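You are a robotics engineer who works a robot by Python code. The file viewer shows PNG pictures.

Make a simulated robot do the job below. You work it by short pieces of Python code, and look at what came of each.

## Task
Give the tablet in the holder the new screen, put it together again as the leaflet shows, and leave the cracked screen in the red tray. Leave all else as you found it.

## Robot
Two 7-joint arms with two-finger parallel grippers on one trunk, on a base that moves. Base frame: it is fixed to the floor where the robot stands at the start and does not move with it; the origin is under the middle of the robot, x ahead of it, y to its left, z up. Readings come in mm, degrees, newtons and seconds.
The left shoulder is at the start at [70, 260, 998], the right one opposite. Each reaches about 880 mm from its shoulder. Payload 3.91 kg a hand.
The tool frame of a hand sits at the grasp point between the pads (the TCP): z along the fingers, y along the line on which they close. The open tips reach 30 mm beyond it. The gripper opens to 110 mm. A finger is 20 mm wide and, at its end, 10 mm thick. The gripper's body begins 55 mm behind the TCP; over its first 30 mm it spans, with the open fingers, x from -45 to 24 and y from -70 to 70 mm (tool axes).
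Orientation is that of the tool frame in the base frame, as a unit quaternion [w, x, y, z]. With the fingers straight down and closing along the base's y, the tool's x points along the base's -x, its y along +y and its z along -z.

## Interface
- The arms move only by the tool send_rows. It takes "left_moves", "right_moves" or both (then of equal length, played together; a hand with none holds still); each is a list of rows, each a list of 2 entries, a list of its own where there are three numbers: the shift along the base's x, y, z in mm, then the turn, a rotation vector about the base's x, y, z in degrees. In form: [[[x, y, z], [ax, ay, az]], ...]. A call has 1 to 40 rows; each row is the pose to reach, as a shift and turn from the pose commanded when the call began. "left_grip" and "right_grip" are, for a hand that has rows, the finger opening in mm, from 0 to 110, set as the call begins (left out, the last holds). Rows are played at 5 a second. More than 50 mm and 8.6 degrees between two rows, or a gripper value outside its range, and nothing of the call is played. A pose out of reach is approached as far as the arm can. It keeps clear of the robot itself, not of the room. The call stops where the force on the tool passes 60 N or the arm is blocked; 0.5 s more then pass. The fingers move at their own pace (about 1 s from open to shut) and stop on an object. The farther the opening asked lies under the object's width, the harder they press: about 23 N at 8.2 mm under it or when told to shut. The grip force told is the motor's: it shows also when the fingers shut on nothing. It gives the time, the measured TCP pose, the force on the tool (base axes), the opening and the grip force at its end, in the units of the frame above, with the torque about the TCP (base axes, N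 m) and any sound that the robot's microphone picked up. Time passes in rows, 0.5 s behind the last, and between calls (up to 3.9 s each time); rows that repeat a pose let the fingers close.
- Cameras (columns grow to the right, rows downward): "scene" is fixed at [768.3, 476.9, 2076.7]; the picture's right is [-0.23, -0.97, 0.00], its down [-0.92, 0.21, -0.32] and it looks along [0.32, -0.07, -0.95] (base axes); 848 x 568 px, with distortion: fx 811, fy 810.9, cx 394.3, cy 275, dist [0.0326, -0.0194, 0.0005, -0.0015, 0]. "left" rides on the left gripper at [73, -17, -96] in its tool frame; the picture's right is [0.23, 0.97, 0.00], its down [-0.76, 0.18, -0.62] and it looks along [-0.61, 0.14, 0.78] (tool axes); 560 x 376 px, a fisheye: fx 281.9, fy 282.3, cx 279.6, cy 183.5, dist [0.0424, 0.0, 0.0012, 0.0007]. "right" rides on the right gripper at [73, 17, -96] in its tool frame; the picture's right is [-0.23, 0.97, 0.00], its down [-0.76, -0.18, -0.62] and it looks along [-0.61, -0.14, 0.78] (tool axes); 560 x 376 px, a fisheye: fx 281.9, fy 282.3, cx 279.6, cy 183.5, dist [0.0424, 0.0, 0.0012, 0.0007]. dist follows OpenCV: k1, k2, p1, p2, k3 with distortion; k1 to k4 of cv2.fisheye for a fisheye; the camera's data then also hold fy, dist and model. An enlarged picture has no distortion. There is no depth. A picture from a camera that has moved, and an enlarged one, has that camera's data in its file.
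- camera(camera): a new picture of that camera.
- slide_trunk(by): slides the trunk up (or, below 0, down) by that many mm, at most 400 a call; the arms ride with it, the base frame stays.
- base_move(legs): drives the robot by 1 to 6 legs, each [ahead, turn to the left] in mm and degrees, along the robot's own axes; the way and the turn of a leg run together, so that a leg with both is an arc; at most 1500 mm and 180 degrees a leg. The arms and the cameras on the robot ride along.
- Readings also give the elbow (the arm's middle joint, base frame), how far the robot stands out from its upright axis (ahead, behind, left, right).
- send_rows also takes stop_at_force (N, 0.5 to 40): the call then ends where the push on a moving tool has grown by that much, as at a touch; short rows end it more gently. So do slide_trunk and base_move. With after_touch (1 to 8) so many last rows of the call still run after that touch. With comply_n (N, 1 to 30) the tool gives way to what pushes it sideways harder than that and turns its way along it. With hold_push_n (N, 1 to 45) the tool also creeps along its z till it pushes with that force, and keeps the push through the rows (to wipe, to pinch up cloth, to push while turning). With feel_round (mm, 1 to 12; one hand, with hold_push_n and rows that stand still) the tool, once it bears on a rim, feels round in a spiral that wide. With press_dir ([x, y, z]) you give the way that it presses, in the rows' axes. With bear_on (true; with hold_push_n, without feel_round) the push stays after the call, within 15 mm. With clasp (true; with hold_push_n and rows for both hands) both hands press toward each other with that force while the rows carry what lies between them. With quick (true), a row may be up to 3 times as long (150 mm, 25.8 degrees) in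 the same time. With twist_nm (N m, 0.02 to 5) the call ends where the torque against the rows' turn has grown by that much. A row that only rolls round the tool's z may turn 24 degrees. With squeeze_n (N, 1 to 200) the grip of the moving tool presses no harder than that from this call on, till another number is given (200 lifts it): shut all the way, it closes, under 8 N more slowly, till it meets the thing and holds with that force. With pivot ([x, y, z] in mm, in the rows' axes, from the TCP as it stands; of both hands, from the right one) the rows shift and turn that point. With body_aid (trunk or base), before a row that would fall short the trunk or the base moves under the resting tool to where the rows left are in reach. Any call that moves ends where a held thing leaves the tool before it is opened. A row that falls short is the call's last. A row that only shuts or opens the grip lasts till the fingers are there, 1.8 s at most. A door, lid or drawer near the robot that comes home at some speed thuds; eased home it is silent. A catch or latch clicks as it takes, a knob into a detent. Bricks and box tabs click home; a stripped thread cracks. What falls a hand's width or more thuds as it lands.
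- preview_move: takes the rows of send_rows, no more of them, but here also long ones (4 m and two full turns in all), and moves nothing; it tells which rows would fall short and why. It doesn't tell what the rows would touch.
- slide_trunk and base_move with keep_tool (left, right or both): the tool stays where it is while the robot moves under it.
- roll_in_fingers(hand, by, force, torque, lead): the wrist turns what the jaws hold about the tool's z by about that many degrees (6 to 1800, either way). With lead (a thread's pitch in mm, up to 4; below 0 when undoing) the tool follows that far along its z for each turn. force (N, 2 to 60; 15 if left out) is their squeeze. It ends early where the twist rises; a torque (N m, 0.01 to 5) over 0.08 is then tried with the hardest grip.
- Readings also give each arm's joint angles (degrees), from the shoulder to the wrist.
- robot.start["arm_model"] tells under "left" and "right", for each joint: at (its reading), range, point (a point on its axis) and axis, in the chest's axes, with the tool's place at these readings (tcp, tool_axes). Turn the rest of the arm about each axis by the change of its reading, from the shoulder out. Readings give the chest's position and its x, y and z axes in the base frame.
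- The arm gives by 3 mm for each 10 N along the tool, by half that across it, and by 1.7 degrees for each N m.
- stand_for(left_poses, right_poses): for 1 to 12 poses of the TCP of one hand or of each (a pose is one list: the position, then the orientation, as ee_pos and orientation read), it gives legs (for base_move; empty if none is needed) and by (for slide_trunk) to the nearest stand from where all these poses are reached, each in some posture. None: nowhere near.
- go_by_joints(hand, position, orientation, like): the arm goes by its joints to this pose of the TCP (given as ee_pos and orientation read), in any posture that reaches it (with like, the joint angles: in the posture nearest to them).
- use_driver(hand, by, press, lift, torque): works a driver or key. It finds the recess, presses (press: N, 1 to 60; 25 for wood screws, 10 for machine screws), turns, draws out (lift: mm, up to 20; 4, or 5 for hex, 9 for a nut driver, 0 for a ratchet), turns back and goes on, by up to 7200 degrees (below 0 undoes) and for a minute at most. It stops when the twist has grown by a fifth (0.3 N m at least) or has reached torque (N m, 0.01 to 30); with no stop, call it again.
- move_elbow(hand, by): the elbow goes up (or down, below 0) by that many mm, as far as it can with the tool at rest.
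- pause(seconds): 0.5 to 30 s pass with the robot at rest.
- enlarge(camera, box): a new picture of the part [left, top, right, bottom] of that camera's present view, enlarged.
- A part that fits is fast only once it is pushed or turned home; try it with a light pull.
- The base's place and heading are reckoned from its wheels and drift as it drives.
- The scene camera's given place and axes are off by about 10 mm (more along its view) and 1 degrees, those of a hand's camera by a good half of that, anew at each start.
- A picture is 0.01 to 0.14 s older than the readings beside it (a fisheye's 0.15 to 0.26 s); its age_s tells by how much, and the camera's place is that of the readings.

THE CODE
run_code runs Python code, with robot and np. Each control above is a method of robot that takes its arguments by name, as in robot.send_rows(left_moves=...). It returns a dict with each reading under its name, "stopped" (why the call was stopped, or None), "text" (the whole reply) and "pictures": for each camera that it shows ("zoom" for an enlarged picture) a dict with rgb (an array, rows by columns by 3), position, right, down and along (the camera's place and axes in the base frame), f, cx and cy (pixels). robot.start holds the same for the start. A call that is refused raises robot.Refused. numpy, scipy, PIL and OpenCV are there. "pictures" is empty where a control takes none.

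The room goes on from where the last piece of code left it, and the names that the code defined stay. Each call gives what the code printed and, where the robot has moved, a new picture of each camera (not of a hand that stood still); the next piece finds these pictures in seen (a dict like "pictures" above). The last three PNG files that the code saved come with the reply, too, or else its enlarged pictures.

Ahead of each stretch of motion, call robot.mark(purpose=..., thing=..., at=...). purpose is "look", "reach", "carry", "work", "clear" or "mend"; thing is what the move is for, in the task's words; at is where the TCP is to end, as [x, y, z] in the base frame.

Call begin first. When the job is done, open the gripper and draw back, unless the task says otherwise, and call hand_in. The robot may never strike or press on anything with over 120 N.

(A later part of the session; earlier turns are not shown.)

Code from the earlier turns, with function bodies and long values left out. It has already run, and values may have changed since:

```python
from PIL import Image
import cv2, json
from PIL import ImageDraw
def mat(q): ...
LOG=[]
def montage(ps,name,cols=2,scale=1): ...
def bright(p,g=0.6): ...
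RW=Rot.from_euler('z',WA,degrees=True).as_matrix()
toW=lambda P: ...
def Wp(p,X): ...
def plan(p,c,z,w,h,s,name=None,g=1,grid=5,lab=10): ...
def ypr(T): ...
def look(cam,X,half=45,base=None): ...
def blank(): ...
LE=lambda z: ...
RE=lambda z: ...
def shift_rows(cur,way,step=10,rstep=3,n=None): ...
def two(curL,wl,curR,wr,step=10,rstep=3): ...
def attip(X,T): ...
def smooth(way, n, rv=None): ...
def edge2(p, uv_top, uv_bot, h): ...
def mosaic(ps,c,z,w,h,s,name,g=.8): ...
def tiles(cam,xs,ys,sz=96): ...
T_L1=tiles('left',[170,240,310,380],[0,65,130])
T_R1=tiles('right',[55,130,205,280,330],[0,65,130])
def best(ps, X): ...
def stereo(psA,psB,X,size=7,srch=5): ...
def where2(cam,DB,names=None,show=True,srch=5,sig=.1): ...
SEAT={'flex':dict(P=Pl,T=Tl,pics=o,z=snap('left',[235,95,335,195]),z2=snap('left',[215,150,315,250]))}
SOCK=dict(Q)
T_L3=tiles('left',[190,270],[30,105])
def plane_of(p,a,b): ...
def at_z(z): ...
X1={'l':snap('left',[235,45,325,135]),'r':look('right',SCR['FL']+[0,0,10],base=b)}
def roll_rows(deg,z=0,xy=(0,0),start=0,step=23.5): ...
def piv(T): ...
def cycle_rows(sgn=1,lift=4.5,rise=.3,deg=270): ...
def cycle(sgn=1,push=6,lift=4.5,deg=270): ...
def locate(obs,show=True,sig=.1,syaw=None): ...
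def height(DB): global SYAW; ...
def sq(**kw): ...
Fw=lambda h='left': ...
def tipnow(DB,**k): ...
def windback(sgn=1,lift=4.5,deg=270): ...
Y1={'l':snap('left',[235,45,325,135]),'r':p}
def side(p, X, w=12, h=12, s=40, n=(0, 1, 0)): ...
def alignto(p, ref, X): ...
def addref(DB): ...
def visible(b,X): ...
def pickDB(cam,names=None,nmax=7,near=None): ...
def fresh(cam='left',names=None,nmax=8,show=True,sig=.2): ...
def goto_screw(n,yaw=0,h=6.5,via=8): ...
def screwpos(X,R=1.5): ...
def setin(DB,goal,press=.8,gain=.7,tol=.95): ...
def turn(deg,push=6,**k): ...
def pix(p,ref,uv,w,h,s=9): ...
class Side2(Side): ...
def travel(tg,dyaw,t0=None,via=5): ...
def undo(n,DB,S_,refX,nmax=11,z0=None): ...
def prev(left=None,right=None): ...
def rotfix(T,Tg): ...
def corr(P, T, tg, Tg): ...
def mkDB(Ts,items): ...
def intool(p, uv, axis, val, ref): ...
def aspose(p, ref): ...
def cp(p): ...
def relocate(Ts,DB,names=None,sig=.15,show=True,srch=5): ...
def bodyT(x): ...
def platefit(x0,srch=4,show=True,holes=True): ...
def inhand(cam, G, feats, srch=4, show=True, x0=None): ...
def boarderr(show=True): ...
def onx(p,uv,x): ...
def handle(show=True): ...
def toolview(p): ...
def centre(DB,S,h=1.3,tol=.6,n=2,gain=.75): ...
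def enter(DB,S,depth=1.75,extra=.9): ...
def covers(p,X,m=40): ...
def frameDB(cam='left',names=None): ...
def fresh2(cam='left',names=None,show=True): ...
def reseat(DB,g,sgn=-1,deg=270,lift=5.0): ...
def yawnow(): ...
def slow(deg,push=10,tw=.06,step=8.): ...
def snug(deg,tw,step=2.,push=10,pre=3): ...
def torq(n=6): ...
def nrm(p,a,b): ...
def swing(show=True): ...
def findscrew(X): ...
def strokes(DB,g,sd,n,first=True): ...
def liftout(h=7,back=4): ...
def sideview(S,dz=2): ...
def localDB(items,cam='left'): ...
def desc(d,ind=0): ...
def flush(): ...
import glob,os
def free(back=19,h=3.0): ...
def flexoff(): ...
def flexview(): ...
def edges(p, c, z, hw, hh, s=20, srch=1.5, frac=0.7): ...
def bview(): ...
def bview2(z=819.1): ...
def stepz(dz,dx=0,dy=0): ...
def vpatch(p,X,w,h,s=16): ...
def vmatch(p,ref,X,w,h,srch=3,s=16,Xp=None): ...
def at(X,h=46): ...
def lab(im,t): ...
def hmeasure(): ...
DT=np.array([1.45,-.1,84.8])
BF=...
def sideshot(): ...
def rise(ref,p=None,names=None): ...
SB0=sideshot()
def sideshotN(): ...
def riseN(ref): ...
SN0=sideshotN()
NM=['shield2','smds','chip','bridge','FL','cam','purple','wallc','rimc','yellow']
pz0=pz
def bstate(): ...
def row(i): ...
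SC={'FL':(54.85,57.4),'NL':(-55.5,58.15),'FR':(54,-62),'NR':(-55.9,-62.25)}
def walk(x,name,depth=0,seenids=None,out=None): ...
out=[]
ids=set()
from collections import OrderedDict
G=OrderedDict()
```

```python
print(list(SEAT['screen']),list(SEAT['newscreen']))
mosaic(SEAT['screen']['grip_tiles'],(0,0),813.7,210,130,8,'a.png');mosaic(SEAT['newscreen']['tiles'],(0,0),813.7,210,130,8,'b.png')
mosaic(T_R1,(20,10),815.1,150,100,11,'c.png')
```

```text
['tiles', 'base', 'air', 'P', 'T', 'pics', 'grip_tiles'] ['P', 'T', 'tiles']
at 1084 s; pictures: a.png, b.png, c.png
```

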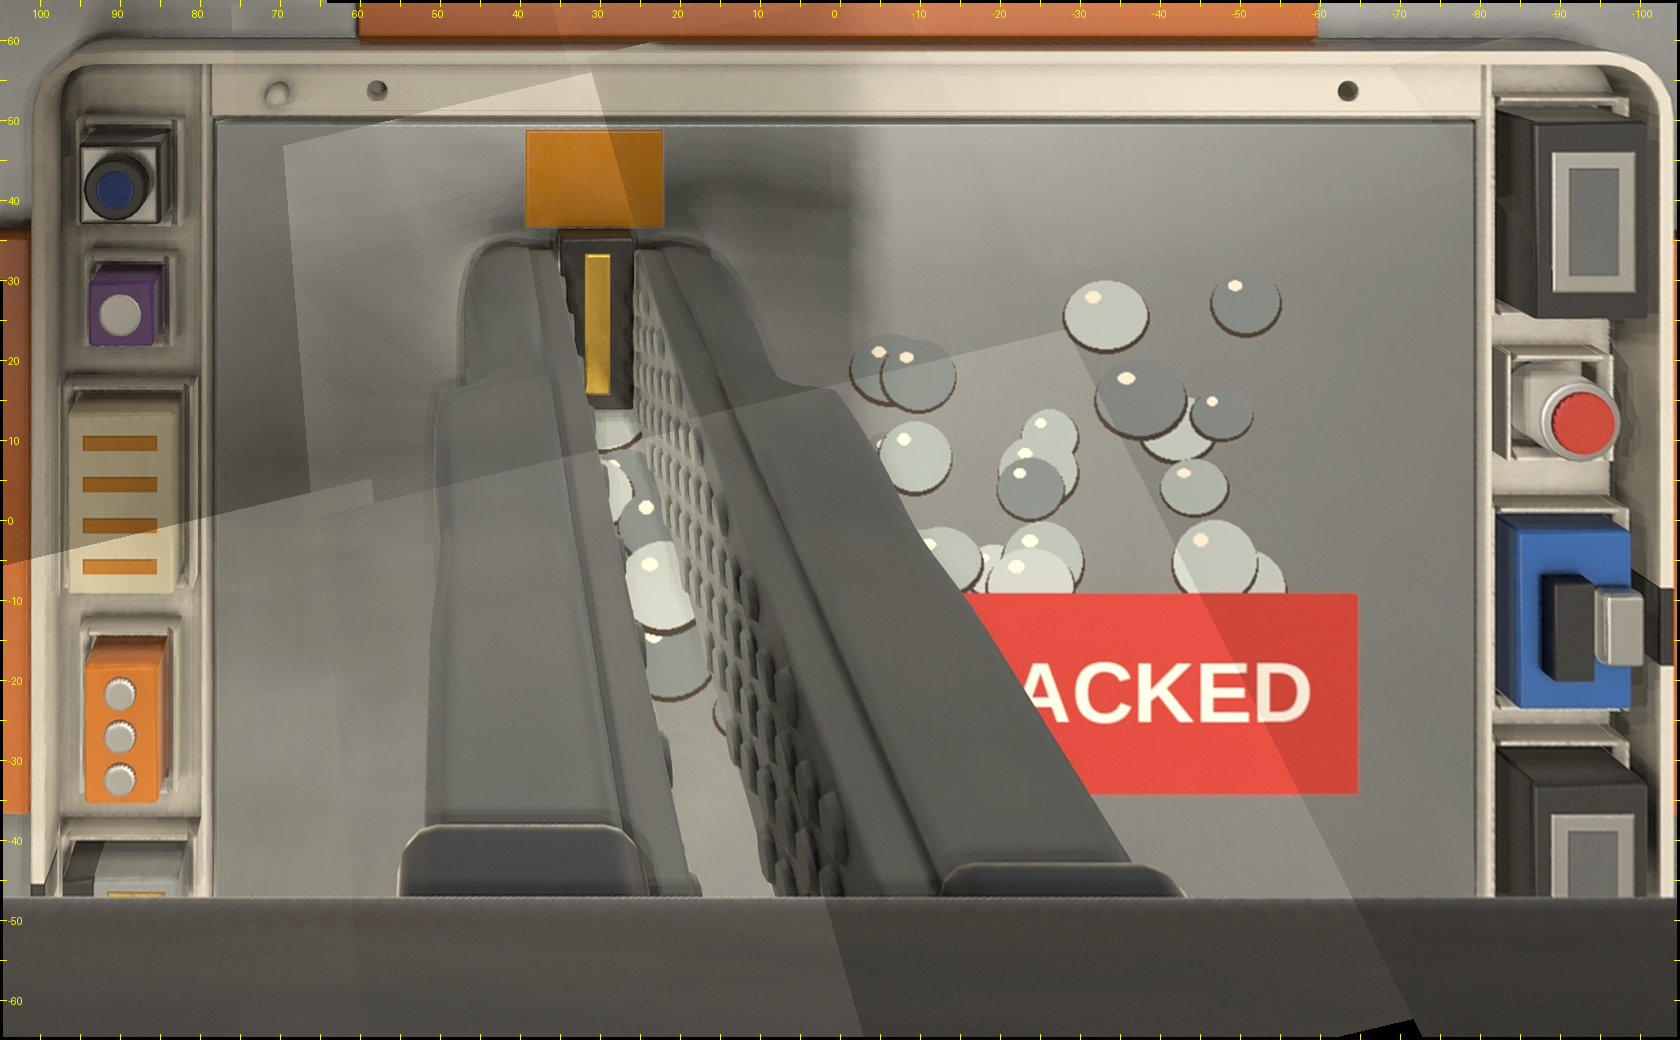

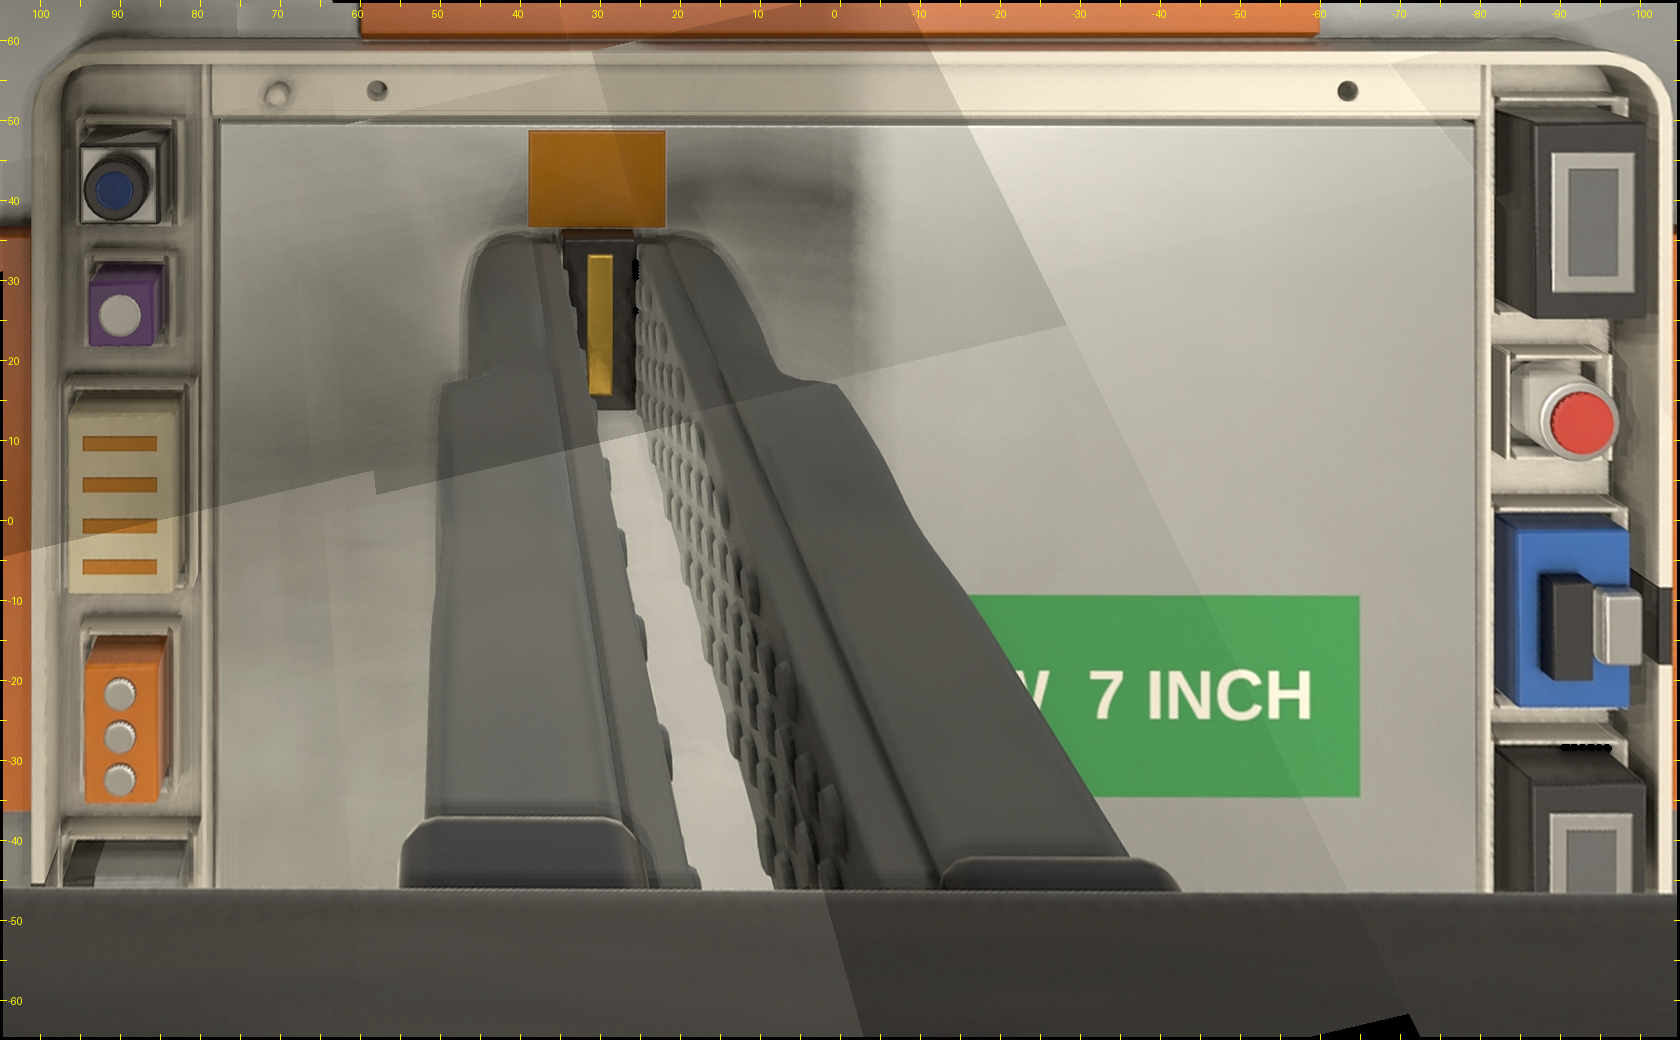

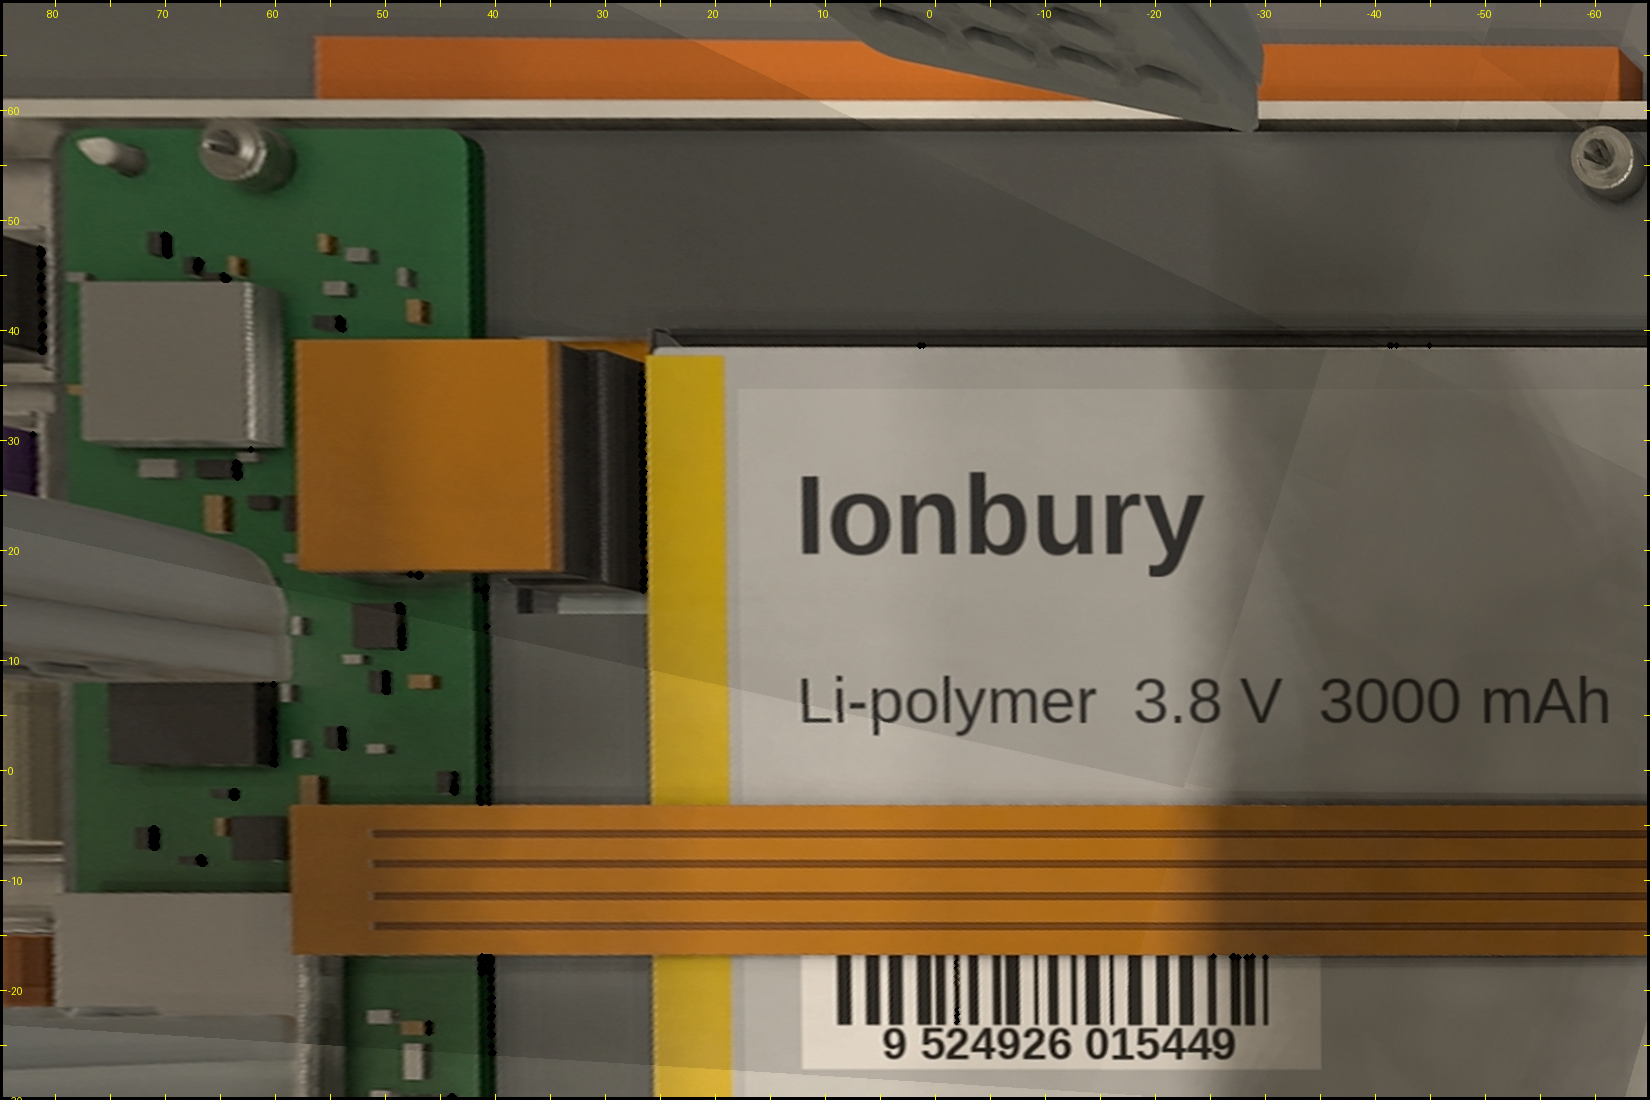

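```python
for k,v in G.items():
    if k[0]=='right' and k[1][1] in(-273,-274):print(k,v)
sv=[(n,p) for n,p in out if p.get('cam')=='right' and 'P' in p and abs(toW(p['P'])[1]+286.5)<2]
ims=[]
for n,p in sv:
    im=Image.fromarray(np.asarray(p['rgb'])).resize((300,300));ImageDraw.Draw(im).text((4,4),n,fill='yellow');ims.append(np.array(im))
montage(ims,'a.png',6)
```

```text
('right', (1, -273, 873), 90, 88) ["v['Y1']", "v['zz']", "X1['r']", "X1['r2']", "X1['r3']"]
('right', (2, -274, 874), 90, 84) ["v['pr']"]
('right', (4, -274, 874), 90, 84) ['RPOSE']
('right', (3, -274, 874), 90, 84) ['pn', 'pf', 'bR', "cur['FL']", "cur['wallc']", "cur['fenceL']", "cur['cam']", "cur['bolt']", "cur['boardc']", "cur['FR']", "cur['fenceR']", "cur['spkF']", "cur['red']", "cur['cornerR']", "cur['batc']", "cur['rimc']", "cur['winF']", 'SB0', 'SN0']
at 1084 s; pictures: a.png
```

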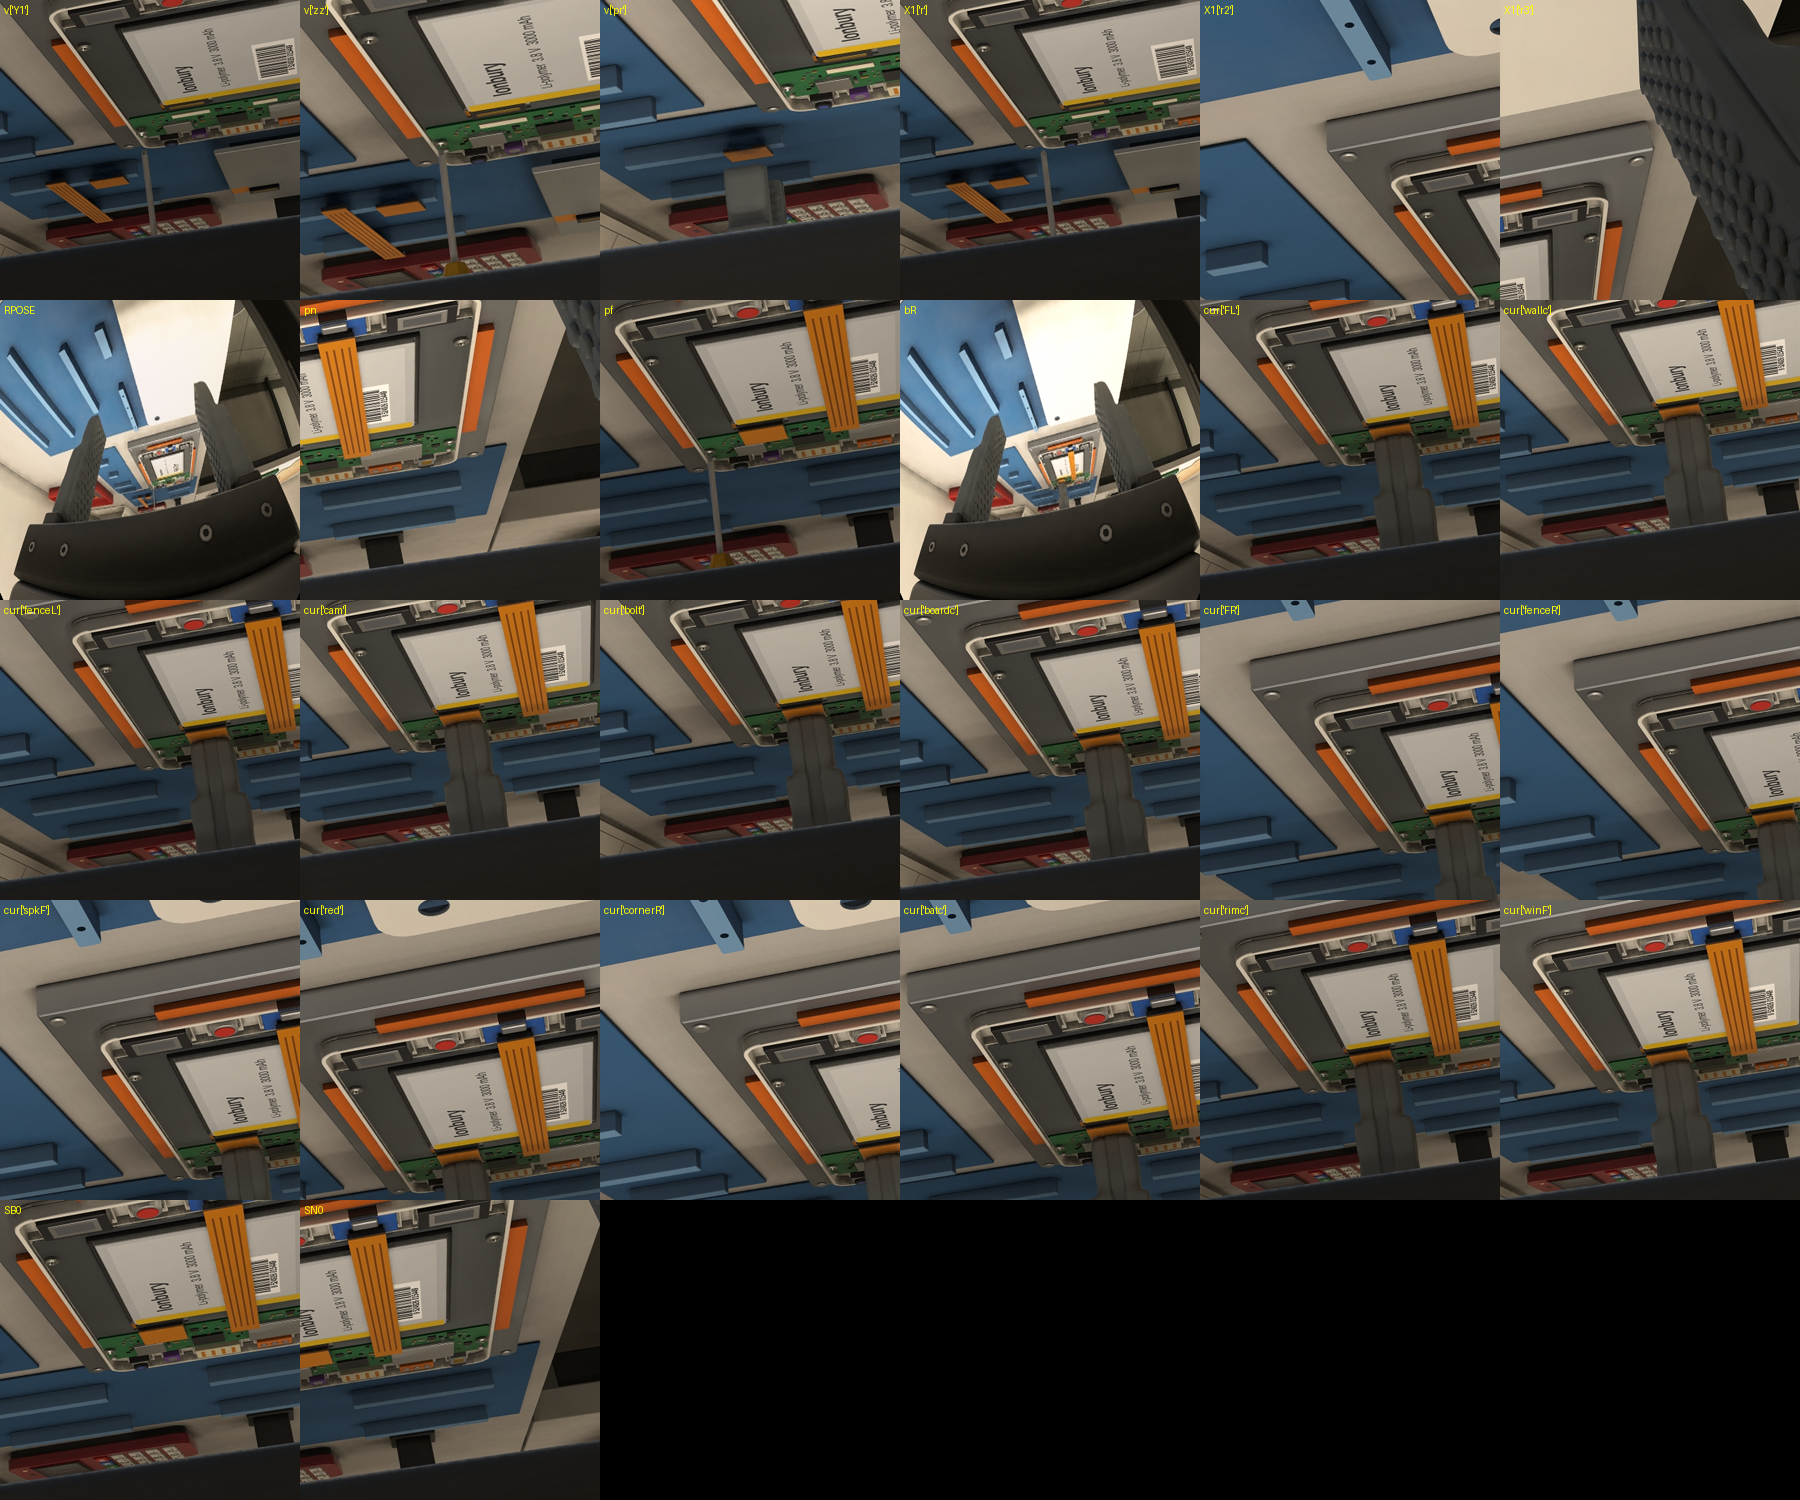

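```python
import glob,json
I=Image.open('pics/4898_zoom.png');print(I.size,I.info)
print({k:(v if k!='rgb' else 0) for k,v in SB0.items()})
```

```text
(560, 560) {}
{'position': array([ 762. , -113.5,  957.5]), 'right': array([-0.66,  0.74,  0.1 ]), 'down': array([0.4 , 0.24, 0.89]), 'along': array([ 0.63,  0.63, -0.45]), 'f': 1800.9, 'cx': 163.1, 'cy': -29.2, 'age_s': 0.214, 'rgb': 0, 'cam': 'right', 'P': array([838.3, -38. , 901.1]), 'T': array([[-0.54, -0.81,  0.25],
       [-0.73,  0.59,  0.34],
       [-0.42,  0.  , -0.91]]), 'w': 84.0}
at 1084 s; pictures: none, as the robot has not moved
```

```python
SB1=dict(SB0);SB1['rgb']=np.array(Image.open('pics/4898_zoom.png').convert('RGB'))
FT={'cam':([43,89,818],11,6,1),'purple':([27,89,818],10,5,1),'wallc':([55,97,817],8,4,1),'pin':([54,70.5,818.5],3,2.5,1),'sim':([8,89,817.4],14,4,1),'spk':([42,-82,817.4],16,5,1),'wallR':([57,-85,817],7,5,1),'red':([14,-87,819],9,4,1),
 'FL':([54.5,57.6,817.3],5,2.6,0),'FR':([54,-62,816.3],5,2.6,0),'shield2':([35,60,817.6],17,3,0),'smds':([45,49,816.5],10,4,0),'chip':([7,60,817],15,2.5,0),'rimc':([38,23,816],5,4,0),'rimR':([38,-67,816],6,4,0),'boardc':([55,41,816],6,3,0)}
def cmpside(p,ref):
    o={}
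    for n,(X,w,h,fx) in FT.items():
        X=np.array(X,float);ok=all(25<c<535 for q in(p,ref) for c in Wp(q,X)[0])
        if ok:
            d,c=vmatch(p,ref,X,w,h,3.5);o[n]=(X,d,c,fx)
    fixd=[v for v in o.values() if v[3] and v[2]>.85]
    A=np.array([[1,v[0][0]/50,v[0][1]/100] for v in fixd]);reg=np.diag([0,.3,.05]);
    co=[np.linalg.lstsq(np.vstack([A,reg]),np.r_[[v[1][k] for v in fixd],0,0,0],rcond=None)[0] for k in(0,1)]
    print(' '.join('%s%s %.2f/%.2f%s'%(n,'*' if v[3] else '',*(v[1]-[np.array([1,v[0][0]/50,v[0][1]/100])@c for c in co]),'' if v[2]>.85 else '?') for n,v in o.items()))
for rn,ref in(('Y1',Y1['r']),('X1',X1['r']),('X1r2',X1['r2'])):
    for pn_,p in(('SB0',SB0),('SB1',SB1)):
        print(rn,pn_,end=': ')
        try:cmpside(p,ref)
        except Exception as e:print(e)
print('SB1 vs SB0');cmpside(SB1,SB0)
```

```text
Y1 SB0: cam* 0.06/-0.04 purple* 0.02/0.04 wallc* -0.03/-0.01 pin* 1.46/5.71? sim* -0.04/0.00 spk* -0.05/-0.01 wallR* 0.05/0.01 FL 0.36/0.33 FR 0.11/0.03 shield2 3.42/3.15? smds 4.10/-0.04 chip -0.14/-0.12 rimc -0.55/-0.02 rimR -0.03/-0.16 boardc -1.55/0.00?
Y1 SB1: cam* 0.07/-0.02 purple* 0.02/0.02 wallc* -0.04/-0.01 pin* 1.53/5.56? sim* -0.05/0.01 spk* -0.04/-0.00 wallR* 0.03/-0.00 FL 0.57/0.30 FR 0.32/-0.05 shield2 3.17/3.27? smds 4.16/0.05 chip -0.25/-0.04 rimc -0.60/-0.02 rimR -0.16/-0.14 boardc -1.30/0.08?
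X1 SB0: cam* 0.17/-0.06 purple* 0.04/-0.00 wallc* -0.12/0.00 pin* -0.02/0.03 sim* -0.06/0.03 spk* -0.12/-0.01 wallR* 0.11/0.01 FL 0.22/-0.18 FR 0.14/-0.10 shield2 -0.16/0.02? smds -0.29/-0.04 chip -0.26/-0.02 rimc -0.45/-0.10 rimR -0.43/-0.11 boardc -0.24/-0.02
X1 SB1: cam* 0.14/-0.07 purple* 0.10/0.00 wallc* -0.11/-0.02 pin* -0.04/0.06 sim* -0.08/0.03 spk* -0.13/-0.01 wallR* 0.13/-0.00 FL -0.17/-0.02 FR 0.11/-0.14 shield2 -0.43/0.13? smds -0.42/0.09 chip -0.38/0.09 rimc -0.50/-0.11 rimR -0.46/-0.08 boardc -0.30/0.10
X1r2 SB0: spk* -0.10/0.01 wallR* 0.10/-0.01 FR 0.63/-0.08 rimR -0.04/-0.01 boardc 2.78/0.32
X1r2 SB1: spk* -0.09/0.01 wallR* 0.09/-0.01 FR 0.62/-0.13 rimR -0.05/0.01 boardc 2.60/0.32
SB1 vs SB0
cam* 0.06/-0.02 purple* -0.01/-0.02 wallc* 0.11/-0.02 pin* -0.08/0.07 sim* -0.08/0.01 spk* -0.10/-0.01 wallR* -0.03/-0.02 red* 0.14/0.02 FL 0.19/0.08 FR -0.06/-0.05 shield2 -0.11/0.11 smds -0.09/0.11 chip -0.20/0.09 rimc -0.07/-0.03 rimR -0.13/0.02 boardc 0.36/0.08
at 1084 s; pictures: none, as the robot has not moved
```

```python
def best(ps,X):
    return min(ps,key=lambda p:np.abs(Wp(p,np.array(X,float))[0]-280).max())
XB=np.array([25,38,818.])
oR=best(T_R1,XB);oL=best(T_L1,XB);oL3=best(T_L3,XB)
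now=look('right',np.array([22,36,818]),45)
for n,p in(('oR',oR),('oL',oL),('oL3',oL3),('now',now),('pz0',pz0)):print(n,cp(p)['position'],Wp(p,XB))
montage([plan(p,(20,38),817,40,44,20,None,.6,1,5) for p in(oR,oL,now)],'a.png',3)
```

```text
oR [ -19.2  -143.36  918.89] [[345.06 348.53]]
oL [-27.81 102.02 960.84] [[166.   398.99]]
oL3 [  7.42 107.31 959.83] [[ 57.74 140.71]]
now [  7.36 -38.05 938.42] [[252.92 317.93]]
pz0 [  6.22 -31.53 940.36] [[313.45 345.32]]
at 1084 s; pictures: none, as the robot has not moved
```

View /workdir/runs/start0/a.png

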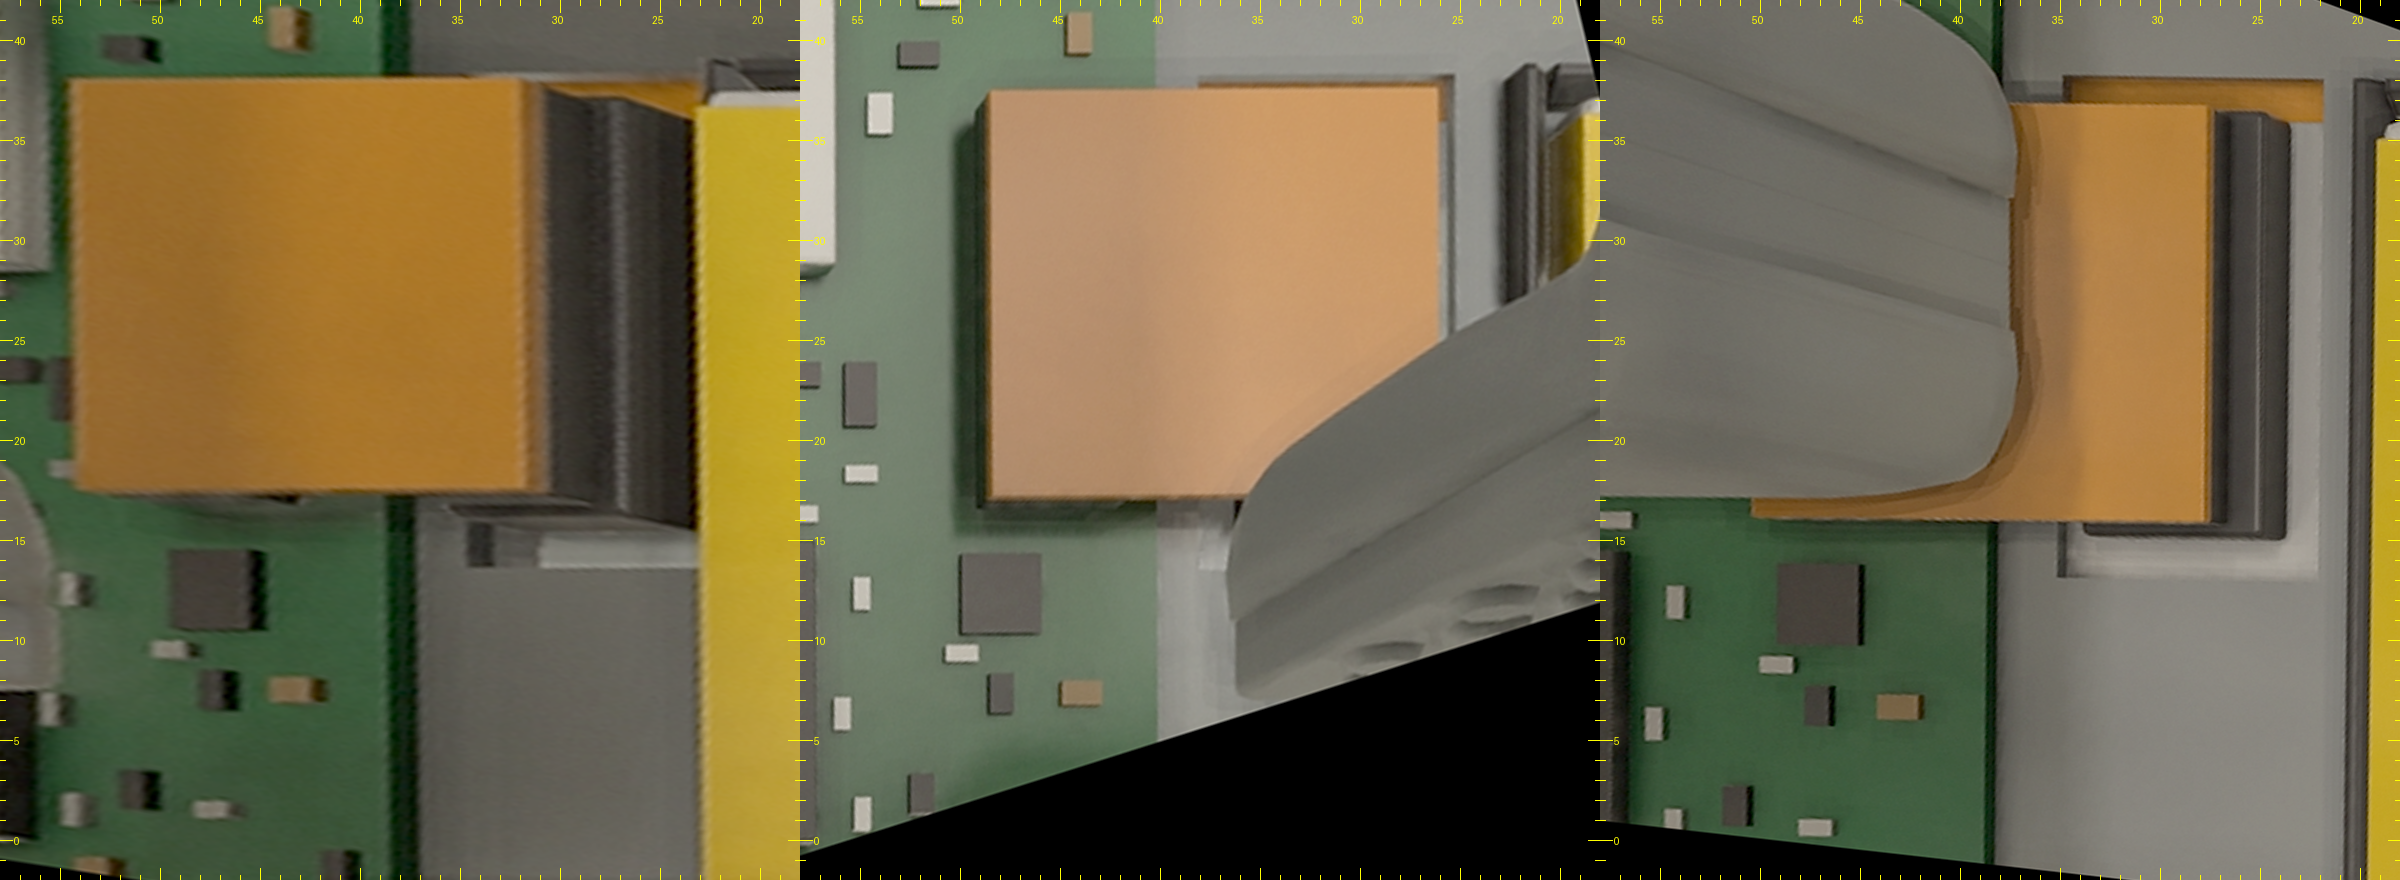

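```python
p=SOCK['bridge']['r1']
Image.fromarray(cv2.resize(bright(p,.6),None,fx=2,fy=2,interpolation=cv2.INTER_CUBIC)).save('s1.png')
p=SOCK['r2']
Image.fromarray(cv2.resize(bright(p,.6),None,fx=2,fy=2,interpolation=cv2.INTER_CUBIC)).save('s2.png')
p=SOCK['bridge']['l']
Image.fromarray(cv2.resize(bright(p,.6),None,fx=2,fy=2,interpolation=cv2.INTER_CUBIC)).save('s3.png')
```

```text
at 1084 s; pictures: s1.png, s2.png, s3.png
```

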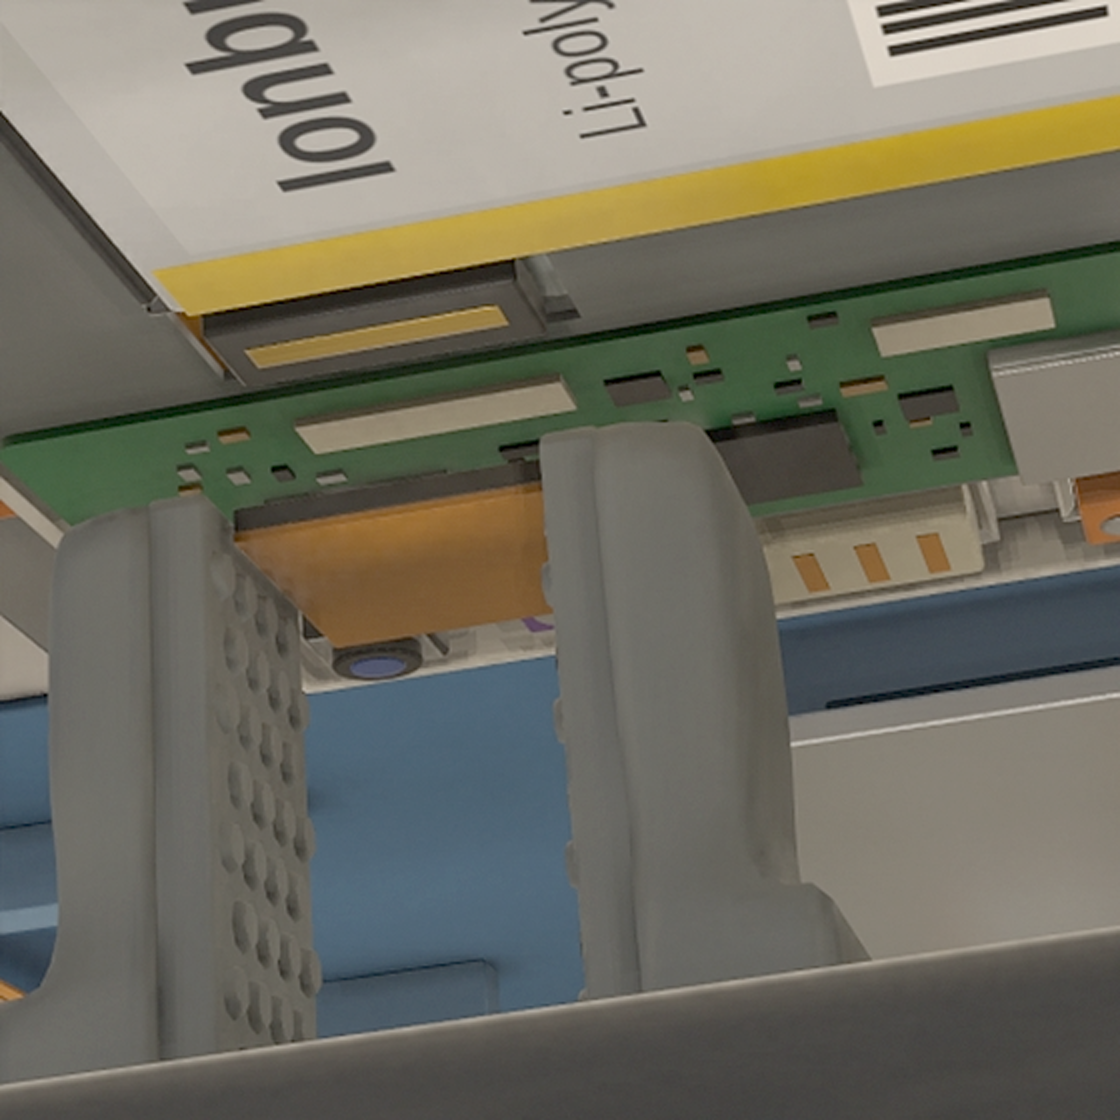

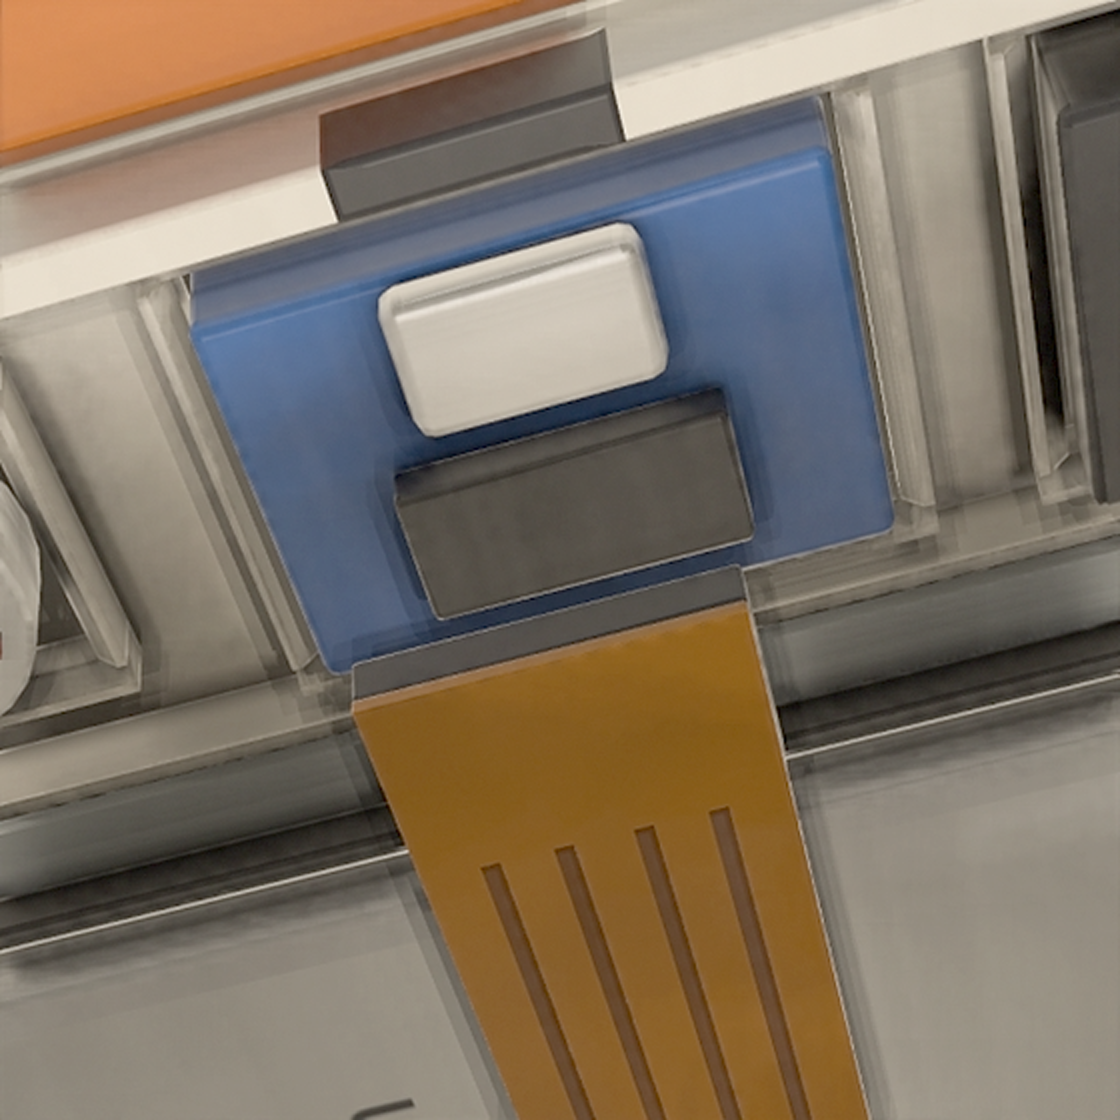

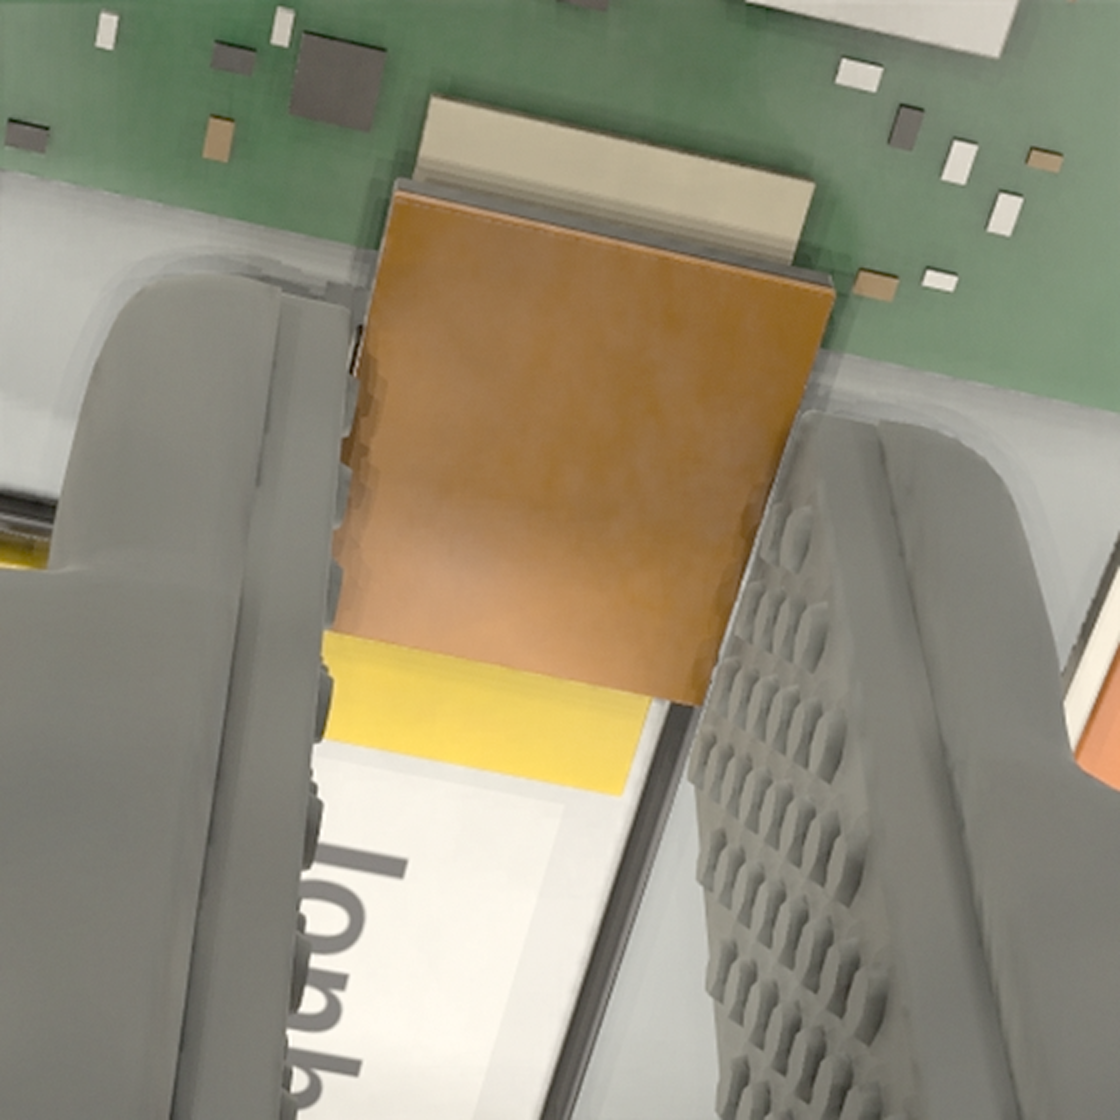

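```python
fs=sorted(glob.glob('pics/*_zoom.png'),key=lambda s:int(os.path.basename(s).split('_')[0]))
fs=[f for f in fs if 4350<int(os.path.basename(f).split('_')[0])<4900]
sm=lambda a:cv2.resize(cv2.cvtColor(np.asarray(a),cv2.COLOR_RGB2GRAY)[:330],(140,82)).astype(np.float32)
r0=sm(SB0['rgb']);rn=sm(SN0['rgb']);print(len(fs))
for f in fs:
    a=np.array(Image.open(f).convert('RGB'))
    if a.shape!=(560,560,3):continue
    c=np.corrcoef(sm(a).ravel(),r0.ravel())[0,1];c2=np.corrcoef(sm(a).ravel(),rn.ravel())[0,1]
    if c>.93:
        q=dict(SB0);q['rgb']=a;print(f,round(c,3),end=' ');rise(SB0,q,names=NM+['pin'])
    if c2>.93:
        q=dict(SN0);q['rgb']=a;o={n:vmatch(q,SN0,*BF[n],2.5) for n in ('shieldN','smdN','NL','pinN','yel','dots')};z0=np.mean([o[n][0][1] for n in('yel','dots')]);x0=np.mean([o[n][0][0] for n in('yel','dots')])
        print(f,'N '+' '.join('%s %.2f/%.2f%s'%(n,v[0][0]-x0,v[0][1]-z0,'' if v[1]>.9 else '?') for n,v in o.items()))
```

```text
282
pics/4615_zoom.png 1.0   shield2 0.00/0.00 smds 0.00/0.00 bridge 0.00/0.00 chip 0.00/0.00 FL -0.01/0.00 pin -0.02/-0.00 cam 0.00/-0.00 purple -0.00/0.00 wallc -0.00/0.00 rimc -0.00/-0.00 yellow -0.00/0.00
pics/4617_zoom.png 1.0   shield2 0.00/0.00 smds -0.00/-0.00 bridge 0.00/0.00 chip 0.00/-0.00 FL -0.00/0.00 pin -0.03/-0.00 cam -0.00/-0.00 purple -0.00/0.00 wallc -0.00/0.00 rimc -0.00/-0.00 yellow -0.00/0.00
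pics/4632_zoom.png 0.95   shield2 -0.05/0.00 smds 0.02/0.01 bridge -0.02/0.03 chip 0.06/0.02 FL 0.01/0.02? pin -0.33/-0.09 cam 0.04/0.01 purple -0.03/-0.02 wallc -0.02/0.01 rimc 0.02/0.02 yellow -0.59/0.03
pics/4678_zoom.png 0.981   shield2 0.02/0.01 smds -0.01/-0.01 bridge 0.04/0.02 chip -0.00/0.00 FL -0.28/-0.05? pin -0.06/-0.06 cam 0.01/0.02 purple 0.06/-0.01 wallc -0.06/-0.01 rimc -0.02/-0.01 yellow 0.26/0.00
pics/4692_zoom.png 0.936   shield2 -0.08/-0.01 smds 0.01/-0.02 bridge 0.00/0.04 chip -0.01/0.04 FL -0.27/0.00? pin -0.17/-0.05 cam 0.02/0.01 purple 0.03/0.01 wallc -0.06/-0.03 rimc -0.01/-0.01 yellow -0.76/0.02
pics/4738_zoom.png 0.96   shield2 -0.07/0.17 smds -0.10/0.18 bridge -0.06/0.01 chip -0.11/0.13 FL -0.29/0.08? pin -1.40/0.14 cam 0.02/0.02 purple 0.04/0.00 wallc -0.07/-0.03 rimc -0.04/0.02 yellow -0.86/0.03
pics/4743_zoom.png 0.987   shield2 -0.16/0.11 smds -0.10/0.14 bridge 0.02/-0.00 chip -0.10/0.09 FL 0.00/0.08? pin -1.01/0.09 cam 0.03/0.02 purple 0.03/-0.00 wallc -0.06/-0.01 rimc -0.03/0.01 yellow 0.01/0.02
pics/4752_zoom.png 0.987   shield2 -0.16/0.11 smds -0.10/0.14 bridge 0.02/-0.00 chip -0.10/0.09 FL -0.00/0.08? pin -1.00/0.09 cam 0.03/0.02 purple 0.03/-0.00 wallc -0.05/-0.01 rimc -0.03/0.01 yellow 0.01/0.02
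pics/4771_zoom.png N shieldN 0.00/0.00 smdN 0.00/0.01 NL -0.00/0.00 pinN 0.00/-0.00 yel -0.00/-0.00 dots -0.00/-0.00
pics/4803_zoom.png N shieldN 0.15/0.03 smdN 0.00/0.00 NL 0.03/0.01 pinN -0.68/-1.39? yel -0.01/0.01 dots 0.01/-0.01
pics/4805_zoom.png 0.984   shield2 -0.14/0.15 smds -0.10/0.16 bridge -0.01/0.02 chip -0.09/0.12 FL 0.15/0.11 pin -0.51/0.13 cam 0.00/0.01 purple 0.01/-0.01 wallc -0.02/-0.01 rimc -0.03/0.02 yellow 0.27/0.04
pics/4883_zoom.png N shieldN 0.17/0.09 smdN -0.02/0.07 NL 0.06/0.07 pinN -0.68/-1.74? yel 0.01/0.01 dots -0.01/-0.00
pics/4885_zoom.png 0.967   shield2 -0.07/0.17 smds -0.12/0.18 bridge -0.01/0.09 chip -0.06/0.14 FL 0.12/0.15 pin -0.14/0.11 cam 0.00/0.01 purple 0.01/0.01 wallc -0.02/-0.01 rimc -0.07/0.11 yellow 0.26/0.12
pics/4898_zoom.png 0.98   shield2 -0.13/0.14 smds -0.17/0.14 bridge -0.03/0.05 chip -0.09/0.13 FL 0.10/0.12 pin -0.19/0.09 cam -0.00/0.00 purple 0.01/0.00 wallc -0.00/-0.01 rimc -0.11/0.05 yellow -1.14/0.05
at 1084 s; pictures: none, as the robot has not moved
```

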